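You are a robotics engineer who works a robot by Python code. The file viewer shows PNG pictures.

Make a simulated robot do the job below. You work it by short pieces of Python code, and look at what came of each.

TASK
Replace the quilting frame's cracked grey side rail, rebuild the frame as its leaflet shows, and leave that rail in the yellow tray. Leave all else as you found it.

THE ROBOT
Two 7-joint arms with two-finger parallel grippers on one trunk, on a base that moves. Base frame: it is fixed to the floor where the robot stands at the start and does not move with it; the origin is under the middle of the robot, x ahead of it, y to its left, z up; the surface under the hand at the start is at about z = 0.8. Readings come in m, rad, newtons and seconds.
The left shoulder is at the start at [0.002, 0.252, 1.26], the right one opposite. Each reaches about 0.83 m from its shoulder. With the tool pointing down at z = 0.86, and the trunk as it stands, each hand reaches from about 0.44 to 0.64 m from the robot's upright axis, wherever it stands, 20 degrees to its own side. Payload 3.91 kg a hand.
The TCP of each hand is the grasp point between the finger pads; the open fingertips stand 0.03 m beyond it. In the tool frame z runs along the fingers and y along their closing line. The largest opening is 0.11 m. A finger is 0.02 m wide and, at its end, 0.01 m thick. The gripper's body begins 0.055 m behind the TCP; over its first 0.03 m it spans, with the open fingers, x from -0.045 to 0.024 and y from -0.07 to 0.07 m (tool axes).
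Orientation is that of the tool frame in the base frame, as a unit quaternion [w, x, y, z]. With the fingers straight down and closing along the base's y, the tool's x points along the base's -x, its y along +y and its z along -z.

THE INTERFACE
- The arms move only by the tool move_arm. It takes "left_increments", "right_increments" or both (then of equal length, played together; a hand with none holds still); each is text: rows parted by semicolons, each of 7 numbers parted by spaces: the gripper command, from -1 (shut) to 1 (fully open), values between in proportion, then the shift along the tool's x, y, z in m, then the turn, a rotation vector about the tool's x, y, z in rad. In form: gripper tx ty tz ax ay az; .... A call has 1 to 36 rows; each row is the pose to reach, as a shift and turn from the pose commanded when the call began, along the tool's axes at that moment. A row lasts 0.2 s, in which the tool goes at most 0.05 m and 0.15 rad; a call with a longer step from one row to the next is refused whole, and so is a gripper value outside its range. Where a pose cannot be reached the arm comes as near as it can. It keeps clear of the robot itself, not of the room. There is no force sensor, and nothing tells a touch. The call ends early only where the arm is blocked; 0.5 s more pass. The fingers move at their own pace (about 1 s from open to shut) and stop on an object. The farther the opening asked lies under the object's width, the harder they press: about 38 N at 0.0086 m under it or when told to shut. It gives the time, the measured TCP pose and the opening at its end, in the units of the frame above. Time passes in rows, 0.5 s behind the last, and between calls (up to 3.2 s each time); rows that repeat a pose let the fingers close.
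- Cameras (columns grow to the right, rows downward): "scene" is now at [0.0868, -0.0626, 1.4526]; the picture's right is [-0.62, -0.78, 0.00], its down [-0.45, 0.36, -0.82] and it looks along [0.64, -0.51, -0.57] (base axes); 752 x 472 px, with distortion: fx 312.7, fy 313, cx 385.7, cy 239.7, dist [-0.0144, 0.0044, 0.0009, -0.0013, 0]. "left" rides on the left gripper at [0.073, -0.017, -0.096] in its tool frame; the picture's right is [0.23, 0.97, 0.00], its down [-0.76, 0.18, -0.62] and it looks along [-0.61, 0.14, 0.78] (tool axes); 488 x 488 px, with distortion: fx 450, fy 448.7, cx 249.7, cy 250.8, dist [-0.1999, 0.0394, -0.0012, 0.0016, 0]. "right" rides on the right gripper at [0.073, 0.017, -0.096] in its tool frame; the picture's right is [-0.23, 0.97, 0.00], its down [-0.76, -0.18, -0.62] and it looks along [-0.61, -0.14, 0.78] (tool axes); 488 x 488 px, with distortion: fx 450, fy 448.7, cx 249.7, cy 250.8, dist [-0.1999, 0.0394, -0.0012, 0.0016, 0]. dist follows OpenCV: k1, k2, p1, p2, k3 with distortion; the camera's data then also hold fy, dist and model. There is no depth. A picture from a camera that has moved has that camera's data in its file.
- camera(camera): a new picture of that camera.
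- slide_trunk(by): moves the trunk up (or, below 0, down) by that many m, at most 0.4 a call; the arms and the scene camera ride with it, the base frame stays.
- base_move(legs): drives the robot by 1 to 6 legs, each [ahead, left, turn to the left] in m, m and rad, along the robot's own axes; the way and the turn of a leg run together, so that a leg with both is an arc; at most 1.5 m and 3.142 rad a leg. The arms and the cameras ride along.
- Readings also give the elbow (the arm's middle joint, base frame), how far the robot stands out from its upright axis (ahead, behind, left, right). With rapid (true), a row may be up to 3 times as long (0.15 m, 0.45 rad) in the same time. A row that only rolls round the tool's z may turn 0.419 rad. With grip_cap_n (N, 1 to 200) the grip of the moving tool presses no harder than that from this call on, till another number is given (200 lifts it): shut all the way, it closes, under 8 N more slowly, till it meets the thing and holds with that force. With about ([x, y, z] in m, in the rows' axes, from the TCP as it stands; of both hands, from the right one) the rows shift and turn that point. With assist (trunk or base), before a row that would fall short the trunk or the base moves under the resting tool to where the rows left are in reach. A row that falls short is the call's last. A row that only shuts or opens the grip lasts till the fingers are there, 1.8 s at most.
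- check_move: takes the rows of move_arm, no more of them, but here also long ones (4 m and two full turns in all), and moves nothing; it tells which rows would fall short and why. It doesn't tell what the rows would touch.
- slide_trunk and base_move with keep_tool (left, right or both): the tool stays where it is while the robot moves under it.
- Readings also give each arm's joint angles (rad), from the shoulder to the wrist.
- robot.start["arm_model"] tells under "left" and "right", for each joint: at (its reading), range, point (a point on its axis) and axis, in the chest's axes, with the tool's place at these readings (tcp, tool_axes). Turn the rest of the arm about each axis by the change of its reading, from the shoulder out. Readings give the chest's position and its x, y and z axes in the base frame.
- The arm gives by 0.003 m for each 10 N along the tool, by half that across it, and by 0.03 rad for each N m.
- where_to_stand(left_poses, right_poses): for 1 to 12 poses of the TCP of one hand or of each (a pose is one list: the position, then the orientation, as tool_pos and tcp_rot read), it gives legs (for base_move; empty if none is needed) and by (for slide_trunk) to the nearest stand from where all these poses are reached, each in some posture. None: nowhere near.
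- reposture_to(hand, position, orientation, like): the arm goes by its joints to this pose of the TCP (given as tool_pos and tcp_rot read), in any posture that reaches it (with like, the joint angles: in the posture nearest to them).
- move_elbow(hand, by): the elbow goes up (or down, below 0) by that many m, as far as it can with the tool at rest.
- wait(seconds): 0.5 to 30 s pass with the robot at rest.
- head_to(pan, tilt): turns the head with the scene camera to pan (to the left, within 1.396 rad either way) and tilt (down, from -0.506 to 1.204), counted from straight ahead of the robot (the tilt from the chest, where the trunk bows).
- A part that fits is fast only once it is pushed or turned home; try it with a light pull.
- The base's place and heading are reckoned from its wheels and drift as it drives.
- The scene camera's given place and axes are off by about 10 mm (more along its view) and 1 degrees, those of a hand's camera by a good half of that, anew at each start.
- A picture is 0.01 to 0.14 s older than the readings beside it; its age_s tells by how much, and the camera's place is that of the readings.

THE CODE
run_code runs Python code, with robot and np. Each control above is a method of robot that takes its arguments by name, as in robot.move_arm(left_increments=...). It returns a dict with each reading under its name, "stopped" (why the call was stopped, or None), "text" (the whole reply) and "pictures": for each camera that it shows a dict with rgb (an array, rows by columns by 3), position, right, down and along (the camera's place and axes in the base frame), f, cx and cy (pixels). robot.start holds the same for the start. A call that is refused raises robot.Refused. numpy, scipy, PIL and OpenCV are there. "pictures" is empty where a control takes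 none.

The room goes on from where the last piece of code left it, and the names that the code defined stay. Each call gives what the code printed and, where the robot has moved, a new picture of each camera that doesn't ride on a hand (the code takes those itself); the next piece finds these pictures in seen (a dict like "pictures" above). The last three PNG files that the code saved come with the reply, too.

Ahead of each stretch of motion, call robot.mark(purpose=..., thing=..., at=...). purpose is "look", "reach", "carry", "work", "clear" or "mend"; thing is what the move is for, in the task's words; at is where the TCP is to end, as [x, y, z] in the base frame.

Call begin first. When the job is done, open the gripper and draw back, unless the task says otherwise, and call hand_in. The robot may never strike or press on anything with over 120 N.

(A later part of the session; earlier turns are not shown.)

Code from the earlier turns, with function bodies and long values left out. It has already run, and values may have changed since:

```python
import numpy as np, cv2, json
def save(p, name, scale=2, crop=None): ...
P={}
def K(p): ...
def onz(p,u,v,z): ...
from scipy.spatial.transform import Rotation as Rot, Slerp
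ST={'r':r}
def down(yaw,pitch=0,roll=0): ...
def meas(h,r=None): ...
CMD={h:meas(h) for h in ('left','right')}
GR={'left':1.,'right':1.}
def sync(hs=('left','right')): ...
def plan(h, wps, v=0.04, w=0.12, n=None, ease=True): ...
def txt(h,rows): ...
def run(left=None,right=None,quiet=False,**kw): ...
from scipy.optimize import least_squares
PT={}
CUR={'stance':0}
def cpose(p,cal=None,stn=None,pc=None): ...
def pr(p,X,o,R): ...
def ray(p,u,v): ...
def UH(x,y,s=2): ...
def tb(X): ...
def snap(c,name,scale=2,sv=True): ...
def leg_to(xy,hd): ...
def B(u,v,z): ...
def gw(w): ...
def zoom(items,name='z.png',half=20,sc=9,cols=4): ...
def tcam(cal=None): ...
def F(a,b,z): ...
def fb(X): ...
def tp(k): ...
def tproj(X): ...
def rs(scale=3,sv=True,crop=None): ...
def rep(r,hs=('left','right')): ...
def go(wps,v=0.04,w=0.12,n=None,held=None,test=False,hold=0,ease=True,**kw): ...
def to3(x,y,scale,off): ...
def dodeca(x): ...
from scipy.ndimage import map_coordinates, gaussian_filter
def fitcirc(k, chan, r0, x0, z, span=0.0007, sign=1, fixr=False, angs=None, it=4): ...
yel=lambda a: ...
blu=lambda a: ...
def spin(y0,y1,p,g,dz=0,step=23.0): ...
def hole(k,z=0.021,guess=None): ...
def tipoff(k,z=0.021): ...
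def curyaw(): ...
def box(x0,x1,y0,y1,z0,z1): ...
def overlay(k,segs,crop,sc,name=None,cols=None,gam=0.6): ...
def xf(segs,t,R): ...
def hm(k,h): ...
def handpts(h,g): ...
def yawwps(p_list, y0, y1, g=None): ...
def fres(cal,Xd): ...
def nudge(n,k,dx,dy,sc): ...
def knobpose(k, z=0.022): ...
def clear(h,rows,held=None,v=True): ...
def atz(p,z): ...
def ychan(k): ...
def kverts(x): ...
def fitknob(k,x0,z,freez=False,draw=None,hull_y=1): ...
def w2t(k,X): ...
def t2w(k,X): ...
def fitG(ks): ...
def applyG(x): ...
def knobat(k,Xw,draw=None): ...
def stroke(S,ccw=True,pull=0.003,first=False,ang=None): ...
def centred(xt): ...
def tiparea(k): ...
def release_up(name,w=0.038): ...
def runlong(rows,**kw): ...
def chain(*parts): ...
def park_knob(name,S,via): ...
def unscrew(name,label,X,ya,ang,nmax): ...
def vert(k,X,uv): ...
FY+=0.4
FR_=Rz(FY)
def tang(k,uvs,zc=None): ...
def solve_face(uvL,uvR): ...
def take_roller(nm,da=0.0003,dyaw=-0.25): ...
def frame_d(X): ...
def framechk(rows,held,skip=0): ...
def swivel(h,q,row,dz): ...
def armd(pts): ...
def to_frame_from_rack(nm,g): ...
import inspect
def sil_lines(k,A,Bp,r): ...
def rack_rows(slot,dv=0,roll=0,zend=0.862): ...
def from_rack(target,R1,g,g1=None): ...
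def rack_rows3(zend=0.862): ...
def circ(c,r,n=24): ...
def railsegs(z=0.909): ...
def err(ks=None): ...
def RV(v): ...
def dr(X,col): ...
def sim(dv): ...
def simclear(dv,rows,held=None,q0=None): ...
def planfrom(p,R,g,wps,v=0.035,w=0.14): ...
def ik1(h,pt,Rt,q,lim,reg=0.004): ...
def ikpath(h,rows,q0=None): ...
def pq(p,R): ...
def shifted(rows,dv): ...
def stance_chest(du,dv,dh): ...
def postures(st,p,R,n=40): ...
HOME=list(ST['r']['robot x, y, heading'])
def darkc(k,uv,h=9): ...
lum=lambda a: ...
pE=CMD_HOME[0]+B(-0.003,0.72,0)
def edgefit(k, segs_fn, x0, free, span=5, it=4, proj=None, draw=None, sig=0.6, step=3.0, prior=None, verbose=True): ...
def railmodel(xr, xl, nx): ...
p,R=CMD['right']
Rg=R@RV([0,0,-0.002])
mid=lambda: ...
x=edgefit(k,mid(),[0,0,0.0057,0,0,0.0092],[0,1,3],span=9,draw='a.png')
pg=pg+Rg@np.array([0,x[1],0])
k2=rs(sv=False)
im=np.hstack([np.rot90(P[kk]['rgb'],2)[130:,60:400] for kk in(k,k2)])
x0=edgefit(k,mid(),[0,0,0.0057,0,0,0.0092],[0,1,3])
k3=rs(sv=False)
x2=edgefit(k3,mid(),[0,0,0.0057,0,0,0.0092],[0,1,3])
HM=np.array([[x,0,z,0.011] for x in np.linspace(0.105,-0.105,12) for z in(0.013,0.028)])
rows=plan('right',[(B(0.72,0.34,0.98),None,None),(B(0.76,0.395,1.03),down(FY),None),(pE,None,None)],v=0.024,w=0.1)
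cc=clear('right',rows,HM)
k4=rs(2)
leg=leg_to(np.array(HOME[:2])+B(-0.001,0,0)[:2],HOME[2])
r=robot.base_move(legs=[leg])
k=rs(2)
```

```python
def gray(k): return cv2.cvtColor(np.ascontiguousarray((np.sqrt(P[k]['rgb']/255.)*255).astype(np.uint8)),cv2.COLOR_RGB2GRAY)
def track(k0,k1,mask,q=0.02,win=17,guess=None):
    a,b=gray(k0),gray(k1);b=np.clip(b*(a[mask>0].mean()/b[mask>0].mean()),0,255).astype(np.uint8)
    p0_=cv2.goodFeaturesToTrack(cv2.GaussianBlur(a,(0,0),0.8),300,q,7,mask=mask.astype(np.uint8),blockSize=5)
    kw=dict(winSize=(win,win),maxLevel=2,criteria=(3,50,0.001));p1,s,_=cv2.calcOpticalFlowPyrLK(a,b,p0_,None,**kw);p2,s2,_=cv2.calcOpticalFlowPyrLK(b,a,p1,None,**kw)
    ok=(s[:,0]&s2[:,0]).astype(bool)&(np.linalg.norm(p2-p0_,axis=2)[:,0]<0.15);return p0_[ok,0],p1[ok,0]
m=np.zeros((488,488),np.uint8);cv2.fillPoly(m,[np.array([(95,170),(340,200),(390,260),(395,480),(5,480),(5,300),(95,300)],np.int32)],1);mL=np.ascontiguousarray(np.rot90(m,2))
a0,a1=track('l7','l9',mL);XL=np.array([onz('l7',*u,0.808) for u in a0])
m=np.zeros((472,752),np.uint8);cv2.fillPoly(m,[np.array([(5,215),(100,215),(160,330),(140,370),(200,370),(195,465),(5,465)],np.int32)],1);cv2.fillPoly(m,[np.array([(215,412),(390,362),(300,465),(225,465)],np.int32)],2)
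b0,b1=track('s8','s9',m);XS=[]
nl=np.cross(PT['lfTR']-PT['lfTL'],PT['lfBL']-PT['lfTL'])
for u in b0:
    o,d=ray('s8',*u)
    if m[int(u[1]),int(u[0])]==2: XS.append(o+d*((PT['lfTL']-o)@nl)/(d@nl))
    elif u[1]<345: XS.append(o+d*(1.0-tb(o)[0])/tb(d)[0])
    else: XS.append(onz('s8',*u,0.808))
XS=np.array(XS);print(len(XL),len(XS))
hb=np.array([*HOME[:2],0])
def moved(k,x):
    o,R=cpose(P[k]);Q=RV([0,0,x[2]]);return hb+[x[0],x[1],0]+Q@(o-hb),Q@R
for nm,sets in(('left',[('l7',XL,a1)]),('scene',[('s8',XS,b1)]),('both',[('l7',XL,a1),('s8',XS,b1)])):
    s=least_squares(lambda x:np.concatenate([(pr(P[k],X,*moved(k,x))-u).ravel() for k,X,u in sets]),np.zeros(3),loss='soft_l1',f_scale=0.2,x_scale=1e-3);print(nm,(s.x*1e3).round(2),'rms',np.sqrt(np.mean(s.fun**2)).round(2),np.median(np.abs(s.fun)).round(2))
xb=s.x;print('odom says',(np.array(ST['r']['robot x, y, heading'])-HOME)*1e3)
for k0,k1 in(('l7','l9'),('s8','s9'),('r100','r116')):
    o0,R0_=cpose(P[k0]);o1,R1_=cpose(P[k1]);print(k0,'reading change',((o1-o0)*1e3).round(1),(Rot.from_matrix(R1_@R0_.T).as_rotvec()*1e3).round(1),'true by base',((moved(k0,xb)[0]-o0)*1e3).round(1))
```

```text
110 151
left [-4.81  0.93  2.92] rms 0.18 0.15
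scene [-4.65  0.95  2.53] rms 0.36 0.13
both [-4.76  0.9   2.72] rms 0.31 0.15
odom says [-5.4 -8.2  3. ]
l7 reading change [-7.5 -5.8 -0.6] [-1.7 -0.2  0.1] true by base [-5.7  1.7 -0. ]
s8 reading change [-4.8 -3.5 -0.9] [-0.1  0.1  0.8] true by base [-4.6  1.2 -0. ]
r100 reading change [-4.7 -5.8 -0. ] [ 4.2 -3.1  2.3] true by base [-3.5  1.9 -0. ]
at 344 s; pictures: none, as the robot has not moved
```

```python
CC=dict(t=np.array([0.0010,0.0070,0]),a=-0.0003,c=np.array([0.5,0.0,0]))
def cfix(p): return CC['c']+RV([0,0,CC['a']])@(np.array(p,float)-CC['c'])+CC['t']
def cdir(d): return RV([0,0,CC['a']])@np.array(d,float)
def fixpic(p):
    p['position']=cfix(p['position'])
    for n_ in('right','down','along'): p[n_]=cdir(p[n_])
def fixr(r):
    r=dict(r)
    if r.get('fixed'): return r
    for h in('left','right'):
        p_,R_=meas(h,r);r[h+'_tool_pos']=cfix(p_).tolist();r[h+'_tcp_rot']=pq([0,0,0],RV([0,0,CC['a']])@R_)[3:];r[h+'_elbow']=cfix(r[h+'_elbow']).tolist()
    r['chest position']=cfix(r['chest position']).round(4).tolist();r['chest axes']=[cdir(a).tolist() for a in r['chest axes']];r['fixed']=True;return r
def run(left=None,right=None,quiet=False,**kw):
    a={};rows={'left':left,'right':right};n=max(len(x) for x in rows.values() if x)
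    for h,x in rows.items():
        if x: x=list(x)+[x[-1]]*(n-len(x));rows[h]=x;a[h+'_increments']=txt(h,x)
    r=fixr(robot.move_arm(**a,**kw));ST['r']=r;hs=[h for h,x in rows.items() if x]
    for h in hs: CMD[h]=(rows[h][-1][0].copy(),rows[h][-1][1].copy());GR[h]=rows[h][-1][2]
    if r['stopped']: print(r['text'])
    if not quiet or r['stopped']: rep(r,hs)
    return r
def snap(c,name,scale=2,sv=True):
    r=robot.camera(camera=c);p=dict(r['pictures'][c]);fixpic(p);p['cam']=c;p['rd']={k:v for k,v in ST['r'].items() if k not in('pictures','text')};p['stance']=CUR['stance'];P[name]=p
    if sv: save(p if c=='scene' else np.rot90(p['rgb'],2),name+'.png',scale)
    return p
ST['r']=fixr(ST['r']);sync()
for kk in('r116','l9','s9'): fixpic(P[kk]);P[kk]['rd']={k:v for k,v in ST['r'].items() if k not in('pictures','text')}
P['r116']['cmd']=(CMD['right'][0].copy(),CMD['right'][1].copy())
print(fb(CMD['right'][0]),fb(tp('r116')[0]))
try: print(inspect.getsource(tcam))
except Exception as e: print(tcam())
im=np.vstack([np.hstack([np.rot90(P[kk]['rgb'],2)[130:] for kk in ks]) for ks in(('r95','r96','r98'),('r99','r100','r116'))]);save(np.clip((im/255.)**0.7*255,0,255).astype(np.uint8),'a.png',1.35)
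```

```text
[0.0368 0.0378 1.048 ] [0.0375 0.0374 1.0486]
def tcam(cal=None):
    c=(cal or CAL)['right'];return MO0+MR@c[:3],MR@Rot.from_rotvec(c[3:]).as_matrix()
at 344 s; pictures: a.png
```

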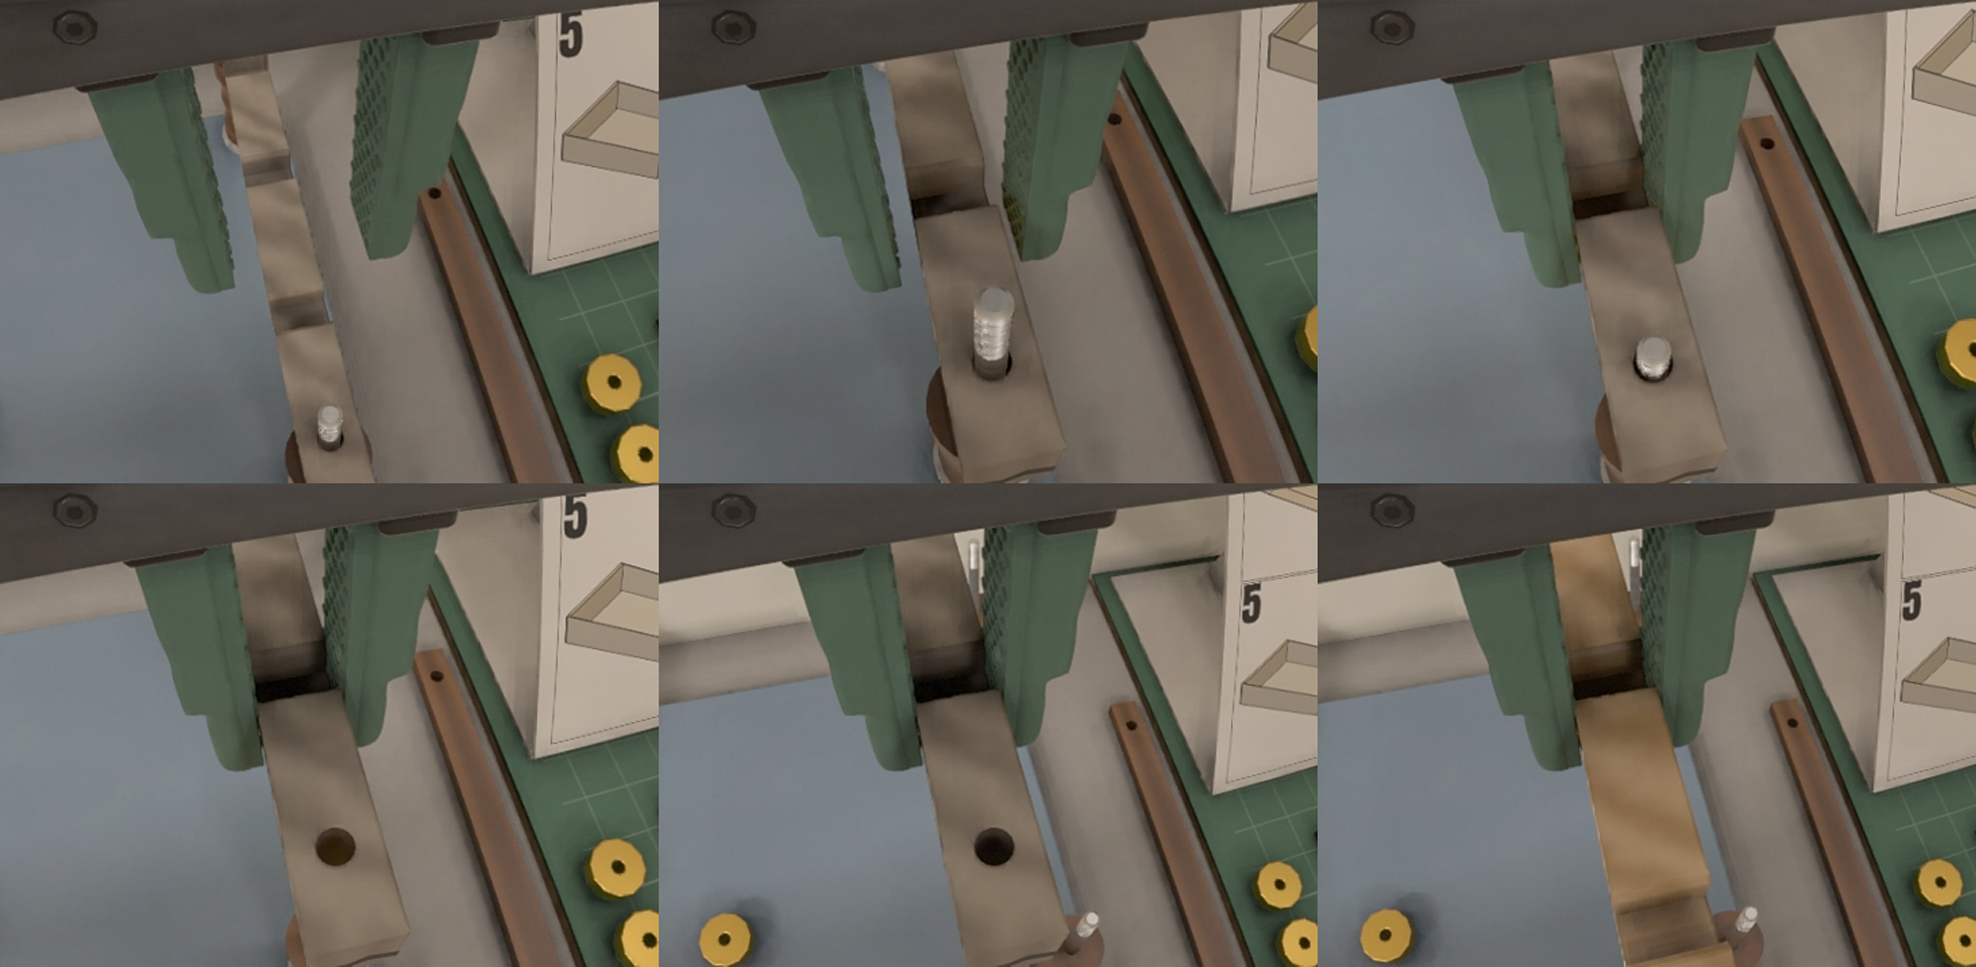

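```python
LM={};LO={};VP={}   # landmarks, observations, visually refined camera poses
def vpose(k): return VP.get(k) or cpose(P[k])
def vray(k,u,v):
    p=P[k];n=cv2.undistortPointsIter(np.array([[[u,v]]],float),K(p),np.array(p['dist'],float),None,None,(3,50,1e-10))[0,0];o,R=vpose(k);d=R@np.array([n[0],n[1],1.]);return o,d/np.linalg.norm(d)
def vtool(k):
    o,R=vpose(k);oc,Rc_=tcam();Rt=R@Rc_.T;return o-Rt@oc,Rt
def lmadd(nm,k,uv,X0,n=(0,0,1),h=8):
    o,d=vray(k,*uv);n=np.array(n,float);LM[nm]=dict(X=o+d*((np.array(X0)-o)@n)/(d@n),n=n,ref=k,h=h);LO[(nm,k)]=np.array(uv,float)
def lmmatch(nm,k,search=6,thr=0.8):
    L=LM[nm];o,R=vpose(k)
    if (L['X']-o)@R[:,2]<0.03: return
    c0=pr(P[k],L['X'],o,R)[0];o0,R0_=vpose(L['ref']);sc=np.linalg.norm(L['X']-o0)/np.linalg.norm(L['X']-o);h=int(round(L['h']*sc))
    if min(c0)<h*0.7 or max(c0)>487-h*0.7 or c0[1]>283-0.135*c0[0]+68: return
    ci=np.round(c0);g=np.arange(-h,h+1);UU,VV=np.meshgrid(c0[0]+g,c0[1]+g);p=P[k]
    n=cv2.undistortPointsIter(np.stack([UU.ravel(),VV.ravel()],1)[:,None],K(p),np.array(p['dist'],float),None,None,(3,50,1e-10))[:,0];D=np.c_[n,np.ones(len(n))]@R.T
    X=o+D*(((L['X']-o)@L['n'])/(D@L['n']))[:,None];uv=pr(P[L['ref']],X,o0,R0_);uv+=LO[(nm,L['ref'])]-pr(P[L['ref']],L['X'],o0,R0_)[0]
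    G0=gray(L['ref']).astype(float);G1=gaussian_filter(gray(k).astype(float),0.4+0.5*max(sc-1,0));G0=gaussian_filter(G0,0.4+0.5*max(1/sc-1,0))
    w=np.exp(-((UU-c0[0])**2+(VV-c0[1])**2).ravel()/(2*(0.6*h)**2));t=map_coordinates(G0,[uv[:,1],uv[:,0]],order=3,mode='nearest');t=t-np.average(t,weights=w);t/=np.sqrt((w*t*t).sum())
    from scipy.ndimage import spline_filter;C=spline_filter(G1,mode='nearest')
    def ncc(d):
        s=map_coordinates(C,[VV.ravel()+d[1],UU.ravel()+d[0]],order=3,mode='nearest',prefilter=False);s=s-np.average(s,weights=w);return (w*s*t).sum()/np.sqrt((w*s*s).sum()+1e-9)
    best=max(((ncc((a,b)),a,b) for a in np.arange(-search,search+.1,1.0) for b in np.arange(-search,search+.1,1.0)))
    from scipy.optimize import minimize;s=minimize(lambda d:-ncc(d),best[1:],method='Nelder-Mead',options=dict(xatol=0.01,fatol=1e-5,initial_simplex=np.array(best[1:])+[[0,0],[.5,0],[0,.5]]))
    if -s.fun>thr and np.abs(s.x).max()<search+0.5: LO[(nm,k)]=c0+s.x;return -s.fun
    LO.pop((nm,k),None)
def lmba(ks,freepts=True,sp=0.0008,sr=0.002,spx=0.25,verbose=True):
    nms=[n for n in LM if any((n,k) in LO for k in ks)];X0=np.array([LM[n]['X'] for n in nms]);base={k:cpose(P[k]) for k in ks};ob=[(i,j,LO[(n,k)]) for i,n in enumerate(nms) for j,k in enumerate(ks) if (n,k) in LO]
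    def poses(x): return [(base[k][0]+x[6*j:6*j+3],RV(x[6*j+3:6*j+6])@base[k][1]) for j,k in enumerate(ks)]
    idx=[(np.array([i for i,j2,u in ob if j2==j],int),np.array([u for i,j2,u in ob if j2==j]).reshape(-1,2)) for j in range(len(ks))];nk=6*len(ks)
    def f(x):
        X=X0+x[nk:].reshape(-1,3) if freepts else X0;e=[((pr(P[k],X[ii],*po)-u)/spx).ravel() for k,po,(ii,u) in zip(ks,poses(x),idx) if len(ii)]
        e.append((x[:nk].reshape(-1,6)/np.r_[[sp]*3,[sr]*3]).ravel())
        if freepts:
            e.append(x[nk:]/0.01)
            if 'tNR' in nms and 'tFR' in nms:
                a,b=X[nms.index('tNR')],X[nms.index('tFR')];e.append([(np.linalg.norm(a-b)-0.19)/0.0003,(a[2]-b[2])/0.0005])
        return np.concatenate(e)
    s=least_squares(f,np.zeros(nk+(3*len(nms) if freepts else 0)),loss='soft_l1',f_scale=1.5,x_scale=1e-3)
    for k,po in zip(ks,poses(s.x)): VP[k]=po
    if freepts:
        for n,X in zip(nms,X0+s.x[nk:].reshape(-1,3)): LM[n]['X']=X
    if verbose:
        for j,k in enumerate(ks):
            t,R=vtool(k);ii,u=idx[j];e=np.linalg.norm(pr(P[k],np.array([LM[nms[i]]['X'] for i in ii]),*VP[k])-u,axis=1) if len(ii) else np.zeros(1)
            yw=np.degrees(np.arctan2(-R[1,0],-R[0,0]))-FY;yw=round(yw/90)*90
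            print(k,'n',len(ii),'err %.2f max %.2f %s'%(np.median(e),e.max(),nms[ii[e.argmax()]] if len(ii) else ''),'tool F',(fb(t)*1e3).round(2),'rot',(FR_.T@Rot.from_matrix(R@down(FY+yw).T).as_rotvec()*1e3).round(1),'corr',(s.x[6*j:6*j+6]*1e3).round(1))
ncc_=np.cross(B(0,1,0),B(0.13,0,0.25));ncc_/=np.linalg.norm(ncc_);Z=lambda z:[0,0,z]
for nm,px,X0,n,h in[('capH',(700,618),Z(.8095),(0,0,1),6),('capL',(669,592),Z(.8095),(0,0,1),5),('capR',(706,584),Z(.8095),(0,0,1),5),('nFL',(920,854),Z(.8138),(0,0,1),9),('nFR',(957,941),Z(.8138),(0,0,1),8),('nNL',(97,936),Z(.829),(0,0,1),9),
  ('five',(878,437),PT['cd3'],ncc_,12),('d1',(864,557),PT['cd3'],ncc_,7),('d2',(864,583),PT['cd3'],ncc_,7),('d3',(933,494),PT['cd3'],ncc_,7),('d4',(931,520),PT['cd3'],ncc_,7),('lc',(842,702),PT['cd3'],ncc_,6),('lb',(823,719),PT['cd3'],ncc_,6),
  ('g1',(886,768),Z(.7995),(0,0,1),9),('g2',(927,756),Z(.7995),(0,0,1),9),('mc',(644,397),Z(.7995),(0,0,1),6),('sf',(672,400),Z(.802),(0,0,1),6)]:
    lmadd(nm,'r100',UH(*px),X0,n,h)
ks=['r95','r96','r97','r98','r99','r100','r116']
for it in range(2):
    for k in ks:
        for nm in LM:
            if k!=LM[nm]['ref']: lmmatch(nm,k,search=7 if it==0 else 3,thr=0.85)
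    lmba(ks,verbose=it>0)
print({n:(fb(L['X'])*1e3).round(1).tolist() for n,L in LM.items()})
zoom([('r100',UH(640,907)),('r116',UH(641,896)),('r100',UH(466,352)),('r116',UH(469,349))],half=14,sc=16,cols=4)
```

```text
r95 n 12 err 0.05 max 0.23 lc tool F [ 41.67  -0.69 980.73] rot [ 6.8  4.9 -3.9] corr [-0.5  0.   0.4 -0.3  0.6 -0.3]
r96 n 6 err 0.07 max 0.19 capH tool F [ 40.61  -0.09 915.53] rot [-3.4 -3.4  6.9] corr [-0.6 -0.   0.1 -0.2  0.6  0.2]
r97 n 8 err 0.08 max 0.96 capR tool F [ 40.87   0.13 915.81] rot [ 3.7 -2.1  2.2] corr [-0.1  0.3 -0.4  1.4 -0.9 -0.2]
r98 n 8 err 0.15 max 0.44 capL tool F [ 40.92   0.26 934.93] rot [ 0.8 -1.1  2.4] corr [ 0.1 -0.3  0.3 -0.7  0.7 -1.1]
r99 n 13 err 0.10 max 0.44 capR tool F [ 41.51  -0.02 977.13] rot [ 2.3 -1.7  2.3] corr [ 0.6  0.1 -0.2  0.4 -2.1 -1. ]
r100 n 17 err 0.07 max 0.29 mc tool F [  40.83   36.94 1048.67] rot [ 2.3 -0.6  2.4] corr [-0.3  0.4  0.2  0.2  0.4  0.4]
r116 n 17 err 0.09 max 0.35 lc tool F [  38.66   37.27 1048.25] rot [ 6.4 -3.3  6.6] corr [ 1.  -0.5 -0.4 -0.7 -0.1  2.6]
{'capH': [131.8, -91.8, 808.5], 'capL': [154.7, -87.7, 795.5], 'capR': [148.0, -100.8, 808.1], 'nFL': [7.0, -138.9, 813.2], 'nFR': [-29.0, -137.3, 816.0], 'nNL': [44.4, 164.8, 829.9], 'five': [135.9, -143.6, 913.1], 'd1': [111.1, -140.6, 870.3], 'd2': [105.1, -141.4, 860.3], 'd3': [121.5, -171.5, 888.4], 'd4': [115.9, -171.7, 878.5], 'lc': [77.0, -136.1, 810.7], 'lb': [73.9, -127.6, 805.2], 'g1': [47.3, -148.7, 798.9], 'g2': [46.8, -169.7, 798.5], 'mc': [271.5, -115.3, 800.7], 'sf': [265.3, -129.7, 801.5]}
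at 344 s; pictures: z.png
```

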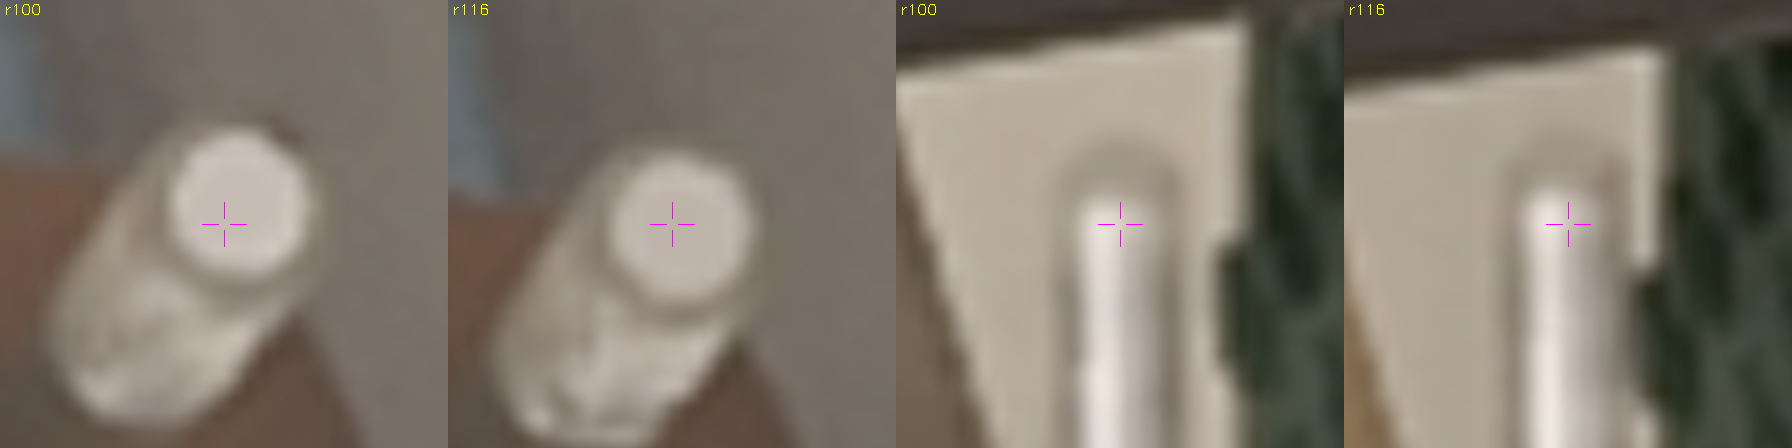

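```python
def ZO(uv,dx,dy): return np.array(uv)-[dx,dy]
LM['tNR']=dict(X=F(0,0,0.9355),n=np.array([0,0,1.]),ref='r100',h=5,man=True);LM['tFR']=dict(X=F(0.19,0,0.9355),n=np.array([0,0,1.]),ref='r100',h=5,man=True)
LO[('tNR','r100')]=ZO(UH(640,907),.875,-1.31);LO[('tNR','r116')]=ZO(UH(641,896),.5,.25);LO[('tNR','r95')]=ZO(UH(489,893),.17,-10)
LO[('tFR','r100')]=ZO(UH(466,352),0,-3.5);LO[('tFR','r116')]=ZO(UH(469,349),-.1,-4)
for n in('capL','capR'):
    LM.pop(n)
lmba(ks,verbose=False);print(fb(LM['tNR']['X']),fb(LM['tFR']['X']))
its=[(k,pr(P[k],LM['tNR']['X'],*VP[k])[0]) for k in('r95','r96','r97','r98')];zoom(its,half=18,sc=12,cols=4)
for k in('r97','r98','r99'):
    t,R=vtool(k);print(k,'old holes',[(fb(t+R@np.array([x_,-0.00001+(x_-0.0408)*0.003,0.0065]))*1e3).round(1) for x_ in(0.0408,0.0408-0.19)])
```

```text
[0.0003 0.0001 0.937 ] [ 0.1903 -0.0001  0.937 ]
r97 old holes [array([  0.1,   0.1, 909.2]), array([190.1,  -0.1, 909.5])]
r98 old holes [array([ -0.1,   0.2, 928.6]), array([189.9,   0.2, 928.9])]
r99 old holes [array([  0.9,  -0.1, 970.4]), array([190.9,  -0.4, 970.7])]
at 344 s; pictures: z.png
```

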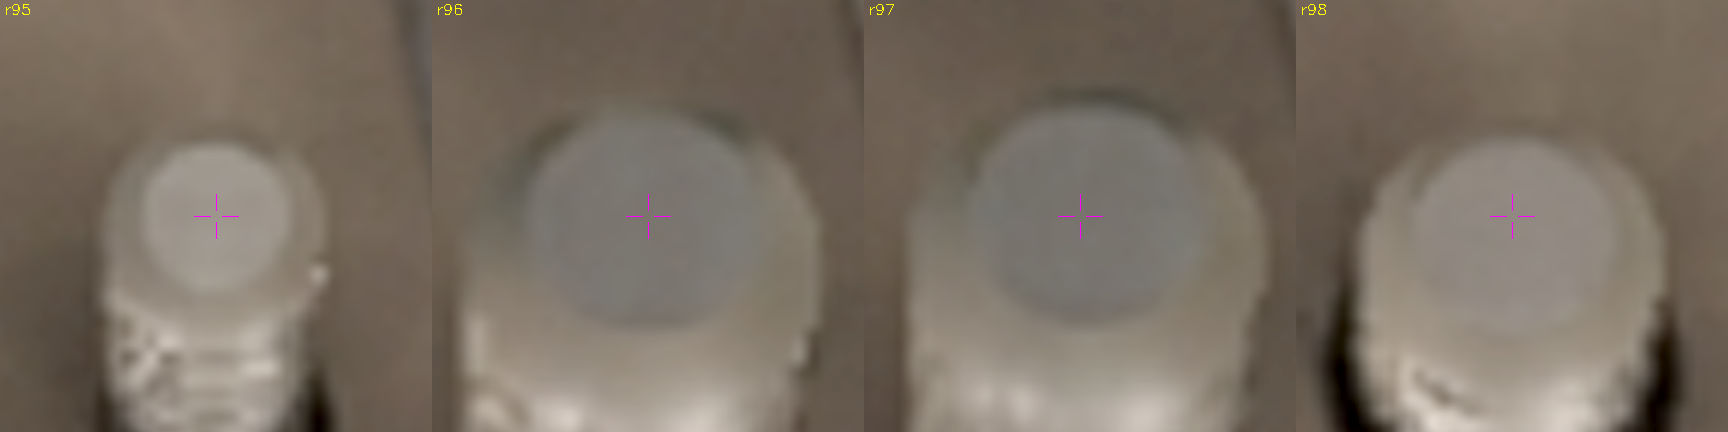

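```python
xo=edgefit('r99',mid(),[0.0008,0,0.0065,0,0,0.0092],[0,1,3]);xo2=edgefit('r108',mid(),[0.0008,0,0.0059,0,0,0.0092],[0,1,3]);print((fitcirc('r108',lum,0.0037,np.array([0.0405,0.0001]),0.0059,0.0008,1)[0]*1e3).round(2))
t,R=vtool('r116');pm,Rm=meas('right');CMD['right']=(t,RV(0.5*Rot.from_matrix(Rm@R.T).as_rotvec())@R)
def vloc(k,search=6):
    for it in range(2):
        for nm in LM:
            if not LM[nm].get('man') and k!=LM[nm]['ref']: lmmatch(nm,k,search=search if it==0 else 2,thr=0.85)
        lmba([k],freepts=False,verbose=it>0)
    return vtool(k)
def newholes(k,xn=0.0002,yn=0.0,yaw=0.003,z=0.0357):
    t,R=vtool(k);H=[fb(t+R@np.array([xn+s_,yn+s_*yaw,z])) for s_ in(0.095,-0.095)];print('holes (bottom)',[(h*1e3).round(2) for h in H]);return H
RW=RV([0.002*FR_[0,0],0.002*FR_[1,0],0.0028])@down(FY)
r=go([(F(0.075,0.015,1.01),RW,None),(F(0.0954,0.0001,0.988),None,None),(F(0.0954,0.0001,0.9775),None,None)],v=0.018,held=HM);k=rs(2)
vloc(k);newholes(k);edgefit(k,mid(),[0,0,0.0057,0,0,0.0092],[0,1,3]);
```

```text
r99 fit [ 0.26 -0.07  6.5   2.91  0.    9.2 ] rms 0.40 px sd [0.06 0.03 0.9 ]
r108 fit [ 0.62  0.33  5.9  -0.07  0.    9.2 ] rms 0.19 px sd [0.06 0.05 1.44]
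[40.6   0.22  3.64]
clear hand 0.100@6 arm 0.134@6 held 0.098@0 wall 0.120 ikerr 0.0000 n=7 q [ 0.18  1.83 -0.66  1.56  1.89 -0.99  0.39] elb [ 0.597 -0.403  1.328]
t 345.9 None right F [0.0936 0.0006 0.9779] dpF [-1.8  0.5  0.4] drF [-4.  -0.3  2.4] w 0.0175 q [ 0.19  1.83 -0.67  1.57  1.88 -0.99  0.4 ] elb [ 0.596 -0.403  1.328] chz 1.2624
r117 cam-tool F [0.0942 0.0003 0.9772] dpF [-1.2  0.2 -0.3] drF [-1.5 -0.5  1.4]
r117 n 8 err 0.16 max 0.26 lc tool F [ 95.41   0.02 977.39] rot [ 2.2 -2.6  4.5] corr [ 0.9 -0.7  0.   1.2 -2.5  0.3]
holes (bottom) [array([  0.3 ,  -0.04, 941.44]), array([190.3 ,   0.24, 941.94])]
r117 fit [0.12 0.28 5.7  0.75 0.   9.2 ] rms 0.57 px sd [0.05 0.03 1.11]
at 346 s; pictures: scene, r117.png
```

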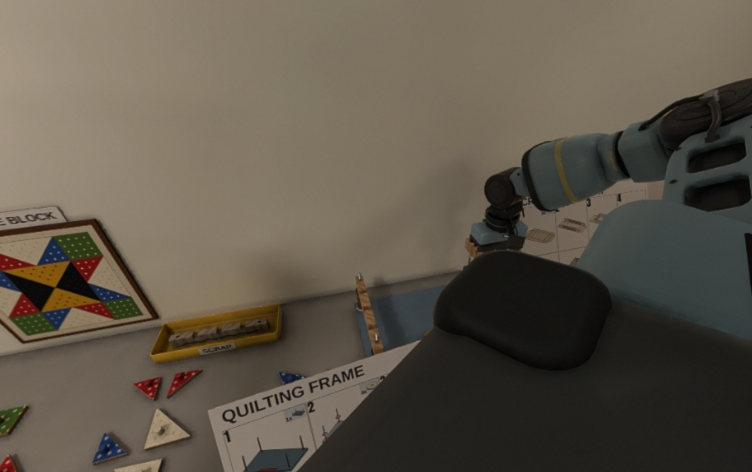

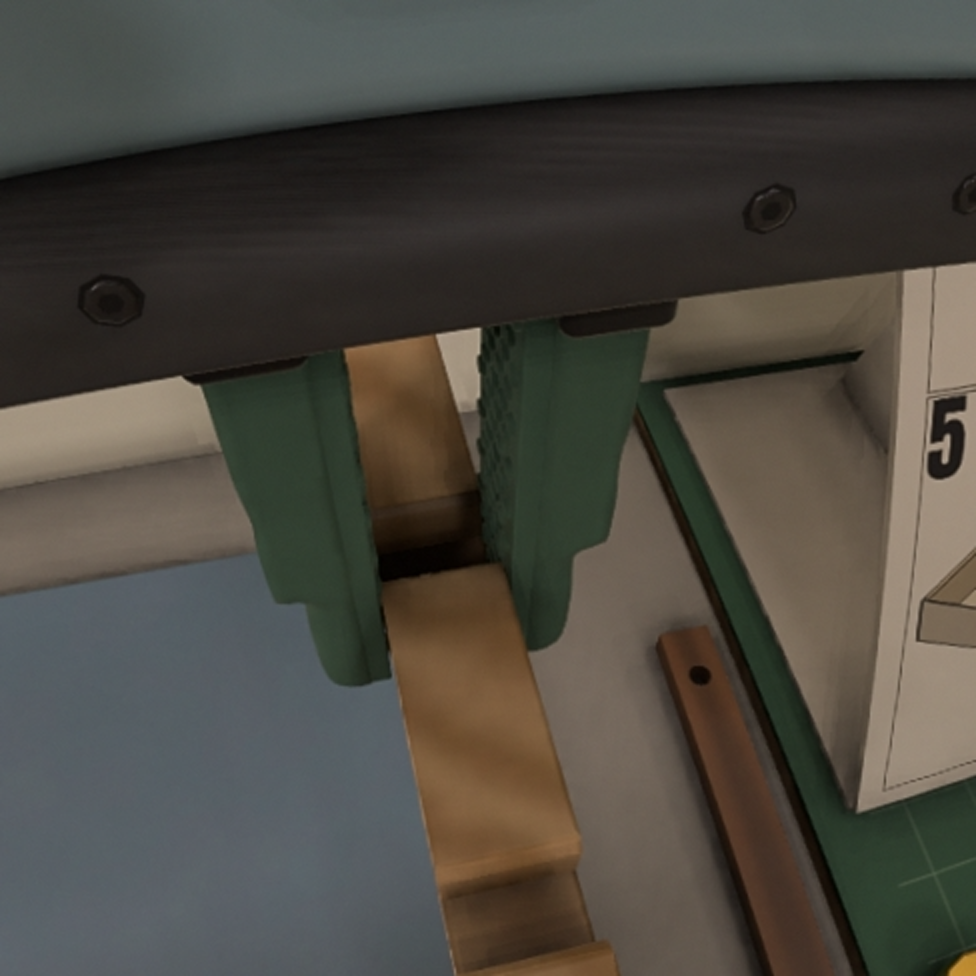

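```python
p,R=CMD['right']
r=go([(atz(p,0.968),None,None)],v=0.003,held=HM);k=rs(sv=False);vloc(k);newholes(k);x=edgefit(k,mid(),[0,0,0.0057,0,0,0.0092],[0,1,3])
im=np.hstack([np.rot90(P[kk]['rgb'],2)[130:,60:400] for kk in('r117',k)]);save(np.clip((im/255.)**0.7*255,0,255).astype(np.uint8),'b.png',2.5)
```

```text
clear hand 0.097@4 arm 0.129@4 held 0.117@4 wall 0.120 ikerr 0.0000 n=5 q [ 0.18  1.8  -0.66  1.55  1.86 -0.99  0.4 ] elb [ 0.598 -0.405  1.319]
t 347.1 None right F [0.0943 0.0005 0.9687] dpF [-1.1  0.4  0.7] drF [-4.2  1.7  2.4] w 0.0175 q [ 0.18  1.81 -0.67  1.56  1.87 -0.98  0.41] elb [ 0.6   -0.404  1.322] chz 1.2624
r118 cam-tool F [0.0927 0.0014 0.9671] dpF [-2.7  1.3 -0.9] drF [-2.1  1.6  2.3]
r118 n 7 err 0.08 max 0.23 lc tool F [ 95.35   0.33 967.74] rot [-1.3  1.2  6.5] corr [ 2.3 -1.7  0.6 -1.3 -0.1  1.4]
holes (bottom) [array([  0.1 ,  -0.05, 932.15]), array([190.1 ,   0.61, 931.93])]
r118 fit [0.13 0.28 5.7  0.82 0.   9.2 ] rms 0.57 px sd [0.05 0.03 1.05]
at 347 s; pictures: scene, b.png
```

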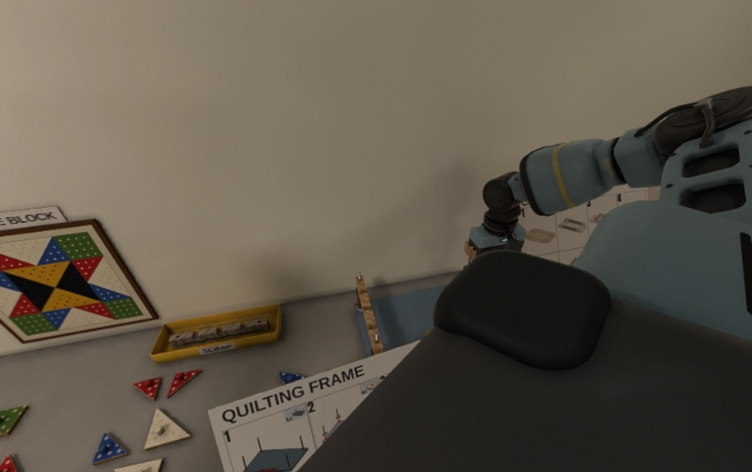

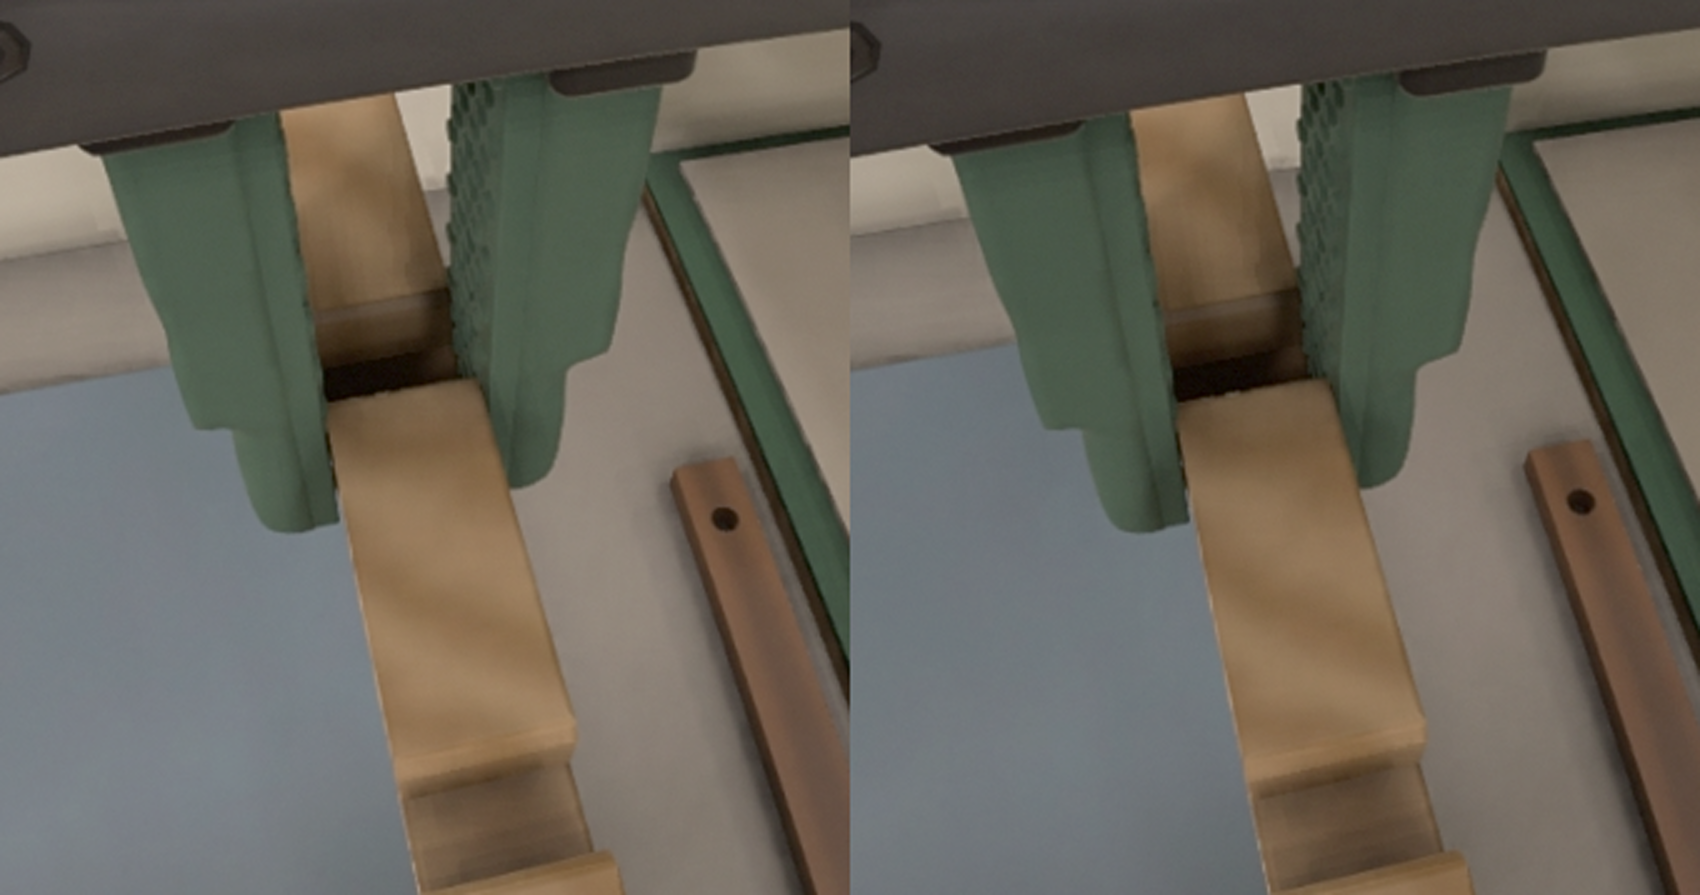

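```python
R2=RV([0,0,-0.002])@R
r=go([(atz(p,0.925),R2,None)],v=0.008,held=HM);k=rs(sv=False);vloc(k);newholes(k);x=edgefit(k,mid(),[0,0,0.0057,0,0,0.0092],[0,1,3])
assert abs(vtool(k)[0][2]-0.925)<0.0015
r=go([(atz(p,0.914),R2,None)],v=0.004,held=HM);k=rs(2);vloc(k);newholes(k);x=edgefit(k,mid(),[0,0,0.0057,0,0,0.0092],[0,1,3])
```

```text
clear hand 0.084@6 arm 0.110@6 held 0.116@6 wall 0.120 ikerr 0.0000 n=7 q [ 0.15  1.69 -0.63  1.5   1.77 -0.97  0.42] elb [ 0.603 -0.407  1.283]
t 348.7 None right F [ 0.0932 -0.001   0.9257] dpF [-2.2 -1.1  0.7] drF [-4.2  1.7  4.4] w 0.0175 q [ 0.15  1.7  -0.65  1.51  1.78 -0.96  0.43] elb [ 0.601 -0.405  1.288] chz 1.2624
r119 cam-tool F [ 0.0925 -0.0007  0.925 ] dpF [-2.9 -0.8  0. ] drF [-3.1  1.4  2.8]
r119 n 3 err 0.13 max 0.13 capH tool F [ 95.17  -0.18 925.18] rot [-1.4  0.1  5.7] corr [ 2.5 -0.3  0.1 -0.6 -1.1  2.1]
holes (bottom) [array([ -0.03,  -0.48, 889.49]), array([189.97,   0.03, 889.47])]
r119 fit [0.14 0.28 5.7  1.59 0.   9.2 ] rms 0.76 px sd [0.06 0.03 1.06]
clear hand 0.081@3 arm 0.106@3 held 0.116@3 wall 0.120 ikerr 0.0000 n=4 q [ 0.14  1.66 -0.63  1.48  1.74 -0.97  0.43] elb [ 0.603 -0.407  1.272]
t 349.7 None right F [0.0916 0.0003 0.9175] dpF [-3.8  0.2  3.5] drF [-3.7 -2.2  4.4] w 0.0175 q [ 0.14  1.68 -0.64  1.5   1.75 -0.96  0.43] elb [ 0.604 -0.404  1.277] chz 1.2625
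r120 cam-tool F [0.0933 0.     0.9156] dpF [-2.1 -0.1  1.6] drF [-4.4 -2.6  2.5]
r120 n 2 err 0.08 max 0.09 capH tool F [ 95.64   0.42 916.63] rot [-2.9 -4.4  4.5] corr [ 2.2 -0.2  0.9 -0.9 -1.7  1.2]
holes (bottom) [array([  0.6 ,   0.17, 880.51]), array([190.6 ,   0.47, 881.35])]
r120 fit [0.14 0.3  5.7  2.5  0.   9.2 ] rms 0.77 px sd [0.06 0.03 0.98]
at 350 s; pictures: scene, r120.png
```

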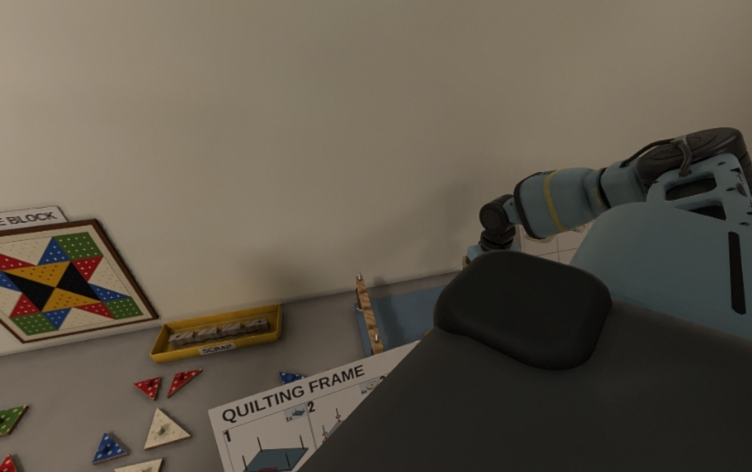

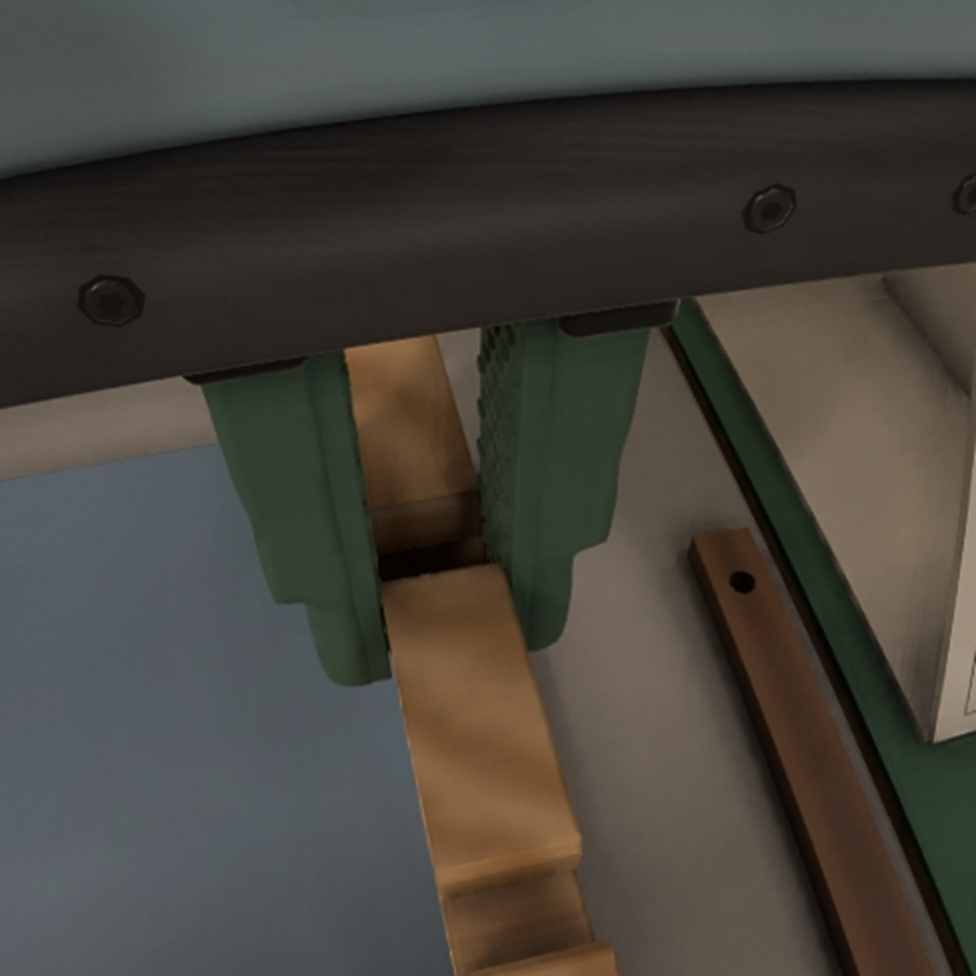

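```python
CC['t']=CC['t']+np.array([0.0016,-0.0007,0])-np.cross([0,0,0.0004],F(0.095,0,0)-CC['c']);CC['a']+=0.0004
p,R=CMD['right']
robot.mark(purpose="clear", thing="spare side rail", at=F(0.06,0.02,0.99).tolist())
run(right=[(atz(p,0.916),R,-1),(atz(p,0.916),R,gw(0.032))])
r=go([(atz(p,0.95),None,None),(F(0.04,0.025,0.99),down(FY),gw(0.04))],v=0.028);k=rs(2);vloc(k)
XN=LM['nNL']['X']
for yw in(0,-30,30,-60,60):
    rows=plan('right',[(atz(XN,0.97),down(FY+yw),None),(atz(XN,0.849),None,None)],0.035,0.14);print(yw);cc=clear('right',rows)
```

```text
t 350.4 None right F [ 0.0946 -0.0003  0.9162] dpF [-0.8 -0.4  0.2] drF [-5.7 -2.5  4.8] w 0.0328 q [ 0.14  1.68 -0.64  1.5   1.75 -0.96  0.43] elb [ 0.606 -0.409  1.276] chz 1.2624
clear hand 0.086@0 arm 0.112@0 held 9.000@0 wall 0.120 ikerr 0.0000 n=5 q [ 0.24  2.   -0.82  1.85  1.89 -0.84  0.55] elb [ 0.579 -0.401  1.379]
t 352.1 None right F [0.0376 0.0242 0.9897] dpF [-2.4 -0.8 -0.3] drF [-2.  -0.3 -6.3] w 0.0426 q [ 0.23  2.02 -0.82  1.86  1.91 -0.82  0.54] elb [ 0.582 -0.394  1.383] chz 1.261
r121 cam-tool F [0.0385 0.0257 0.989 ] dpF [-1.5  0.7 -1. ] drF [-1.9  1.9 -3.8]
r121 n 11 err 0.09 max 0.25 capH tool F [ 39.2   24.21 989.43] rot [-3.8  1.3 -3.5] corr [ 0.3 -1.4  0.4 -2.  -0.2  0.3]
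0
clear hand 0.057@2 arm 0.068@8 held 9.000@0 wall 0.175 ikerr 0.0001 n=9 q [-1.03  2.03  0.23  1.75  1.62 -0.59  1.09] elb [ 0.69  -0.299  1.293]
-30
clear hand 0.063@1 arm 0.069@8 held 9.000@0 wall 0.175 ikerr 0.0001 n=9 q [-1.02  2.06  0.2   1.75  1.64 -0.56  1.61] elb [ 0.692 -0.293  1.297]
30
clear hand 0.057@3 arm 0.023@8 held 9.000@0 wall 0.175 ikerr 0.0001 n=9 q [ 0.19  1.23 -0.44  1.75  1.15 -1.29  0.41] elb [ 0.602 -0.38   1.136]
-60
clear hand 0.068@2 arm 0.070@11 held 9.000@0 wall 0.167 ikerr 0.0000 n=12 q [-1.01  2.08  0.17  1.75  1.67 -0.54  2.13] elb [ 0.694 -0.287  1.301]
60
clear hand 0.072@4 arm 0.023@11 held 9.000@0 wall 0.167 ikerr 0.0001 n=12 q [ 0.2   1.23 -0.44  1.75  1.15 -1.29 -0.12] elb [ 0.602 -0.38   1.137]
at 352 s; pictures: scene, r121.png
```

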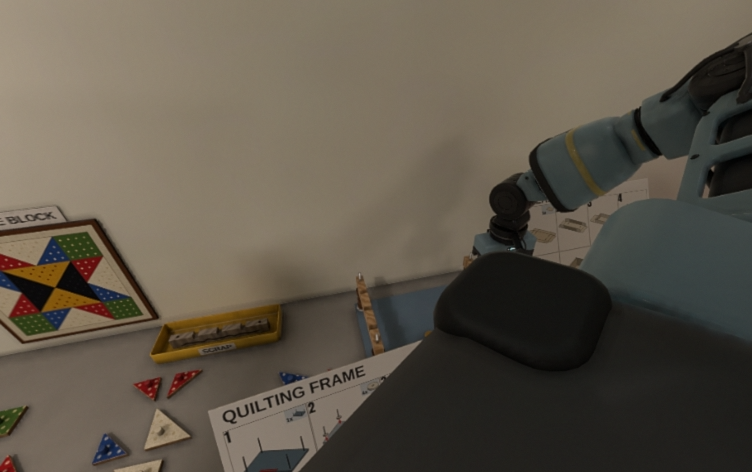

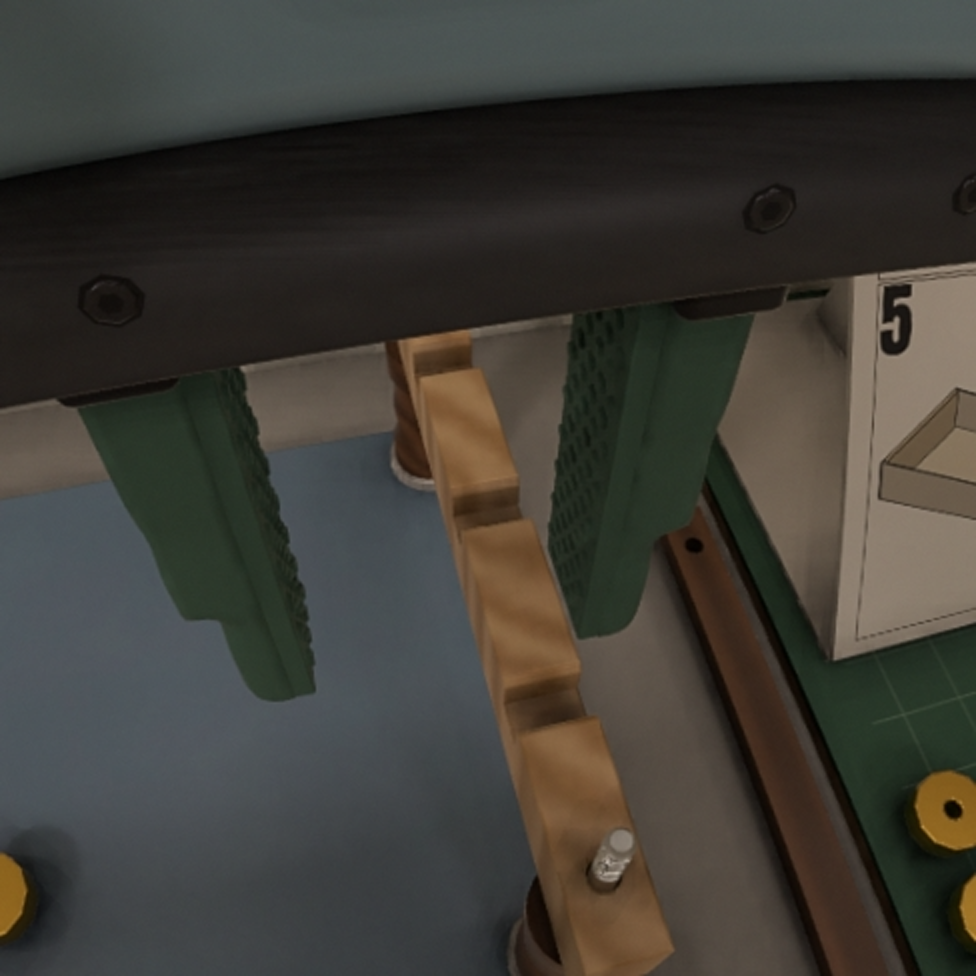

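```python
def railF(x):
    S=[([a,-0.0092,0],[b,-0.0092,0]) for a,b in((-0.015,0.03),(0.048,0.086),(0.104,0.14))]+[([a,0.0092,0],[b,0.0092,0]) for a,b in((-0.015,0.03),(0.048,0.086),(0.104,0.14))]+[([a,-0.007,0],[a,0.007,0]) for a in(0.0335,0.0885,0.1435)]
    return [(F(*(x[:3]+RV([0,x[4],x[3]])@a)),F(*(x[:3]+RV([0,x[4],x[3]])@b))) for a,b in S]
for kk in('r95','r121'): edgefit(kk,railF,[0,0,0.9095,0,0],[1,2,3],proj=lambda X:pr(P[kk],X,*VP[kk]),span=4,draw='a.png')
robot.mark(purpose="mend", thing="fallen brass thumb nut", at=atz(XN,0.849).tolist())
x,e=fitknob('r100',w2t('r100',XN),w2t('r100',XN)[2],False,None) if False else (None,None)
r=go([(atz(XN,0.97)-F(0,0.03,0)+F(0,0,0),down(FY),gw(0.04)),(atz(XN,0.94),None,None),(atz(XN,0.89),None,None)],v=0.03);k=rs(2)
X2,yf,xt=knobat(k,XN);print(yf-FY,fb(X2))
```

```text
r95 fit [  0.     0.17 909.8   -0.63   0.  ] rms 0.58 px sd [0.06 0.15 0.82]
r121 fit [  0.     0.2  911.22   5.47   0.  ] rms 0.77 px sd [0.07 0.11 0.98]
clear hand 0.057@2 arm 0.078@7 held 9.000@0 wall 0.175 ikerr 0.0001 n=8 q [-0.82  1.96  0.16  1.83  1.61 -0.72  1.07] elb [ 0.673 -0.325  1.31 ]
t 354.4 None right F [0.0434 0.1654 0.8915] dpF [-1.   0.9  1.5] drF [-2.2  1.7 -4.3] w 0.0396 q [-0.83  1.97  0.17  1.83  1.61 -0.73  1.08] elb [ 0.673 -0.323  1.31 ] chz 1.2611
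r122 cam-tool F [0.0447 0.1664 0.8896] dpF [ 0.3  1.9 -0.4] drF [-1.6  0.2 -2.1]
r122 sil [ 0.3 -1.6] hole [ 0.5 -1.4  3.3] z 0.059 dphi -14.5 e 0.30 0.042 tb [ 0.7924 -0.1575  0.8306]
14.357688076775858 [0.0441 0.1649 0.8306]
at 354 s; pictures: scene, a.png, r122.png
```

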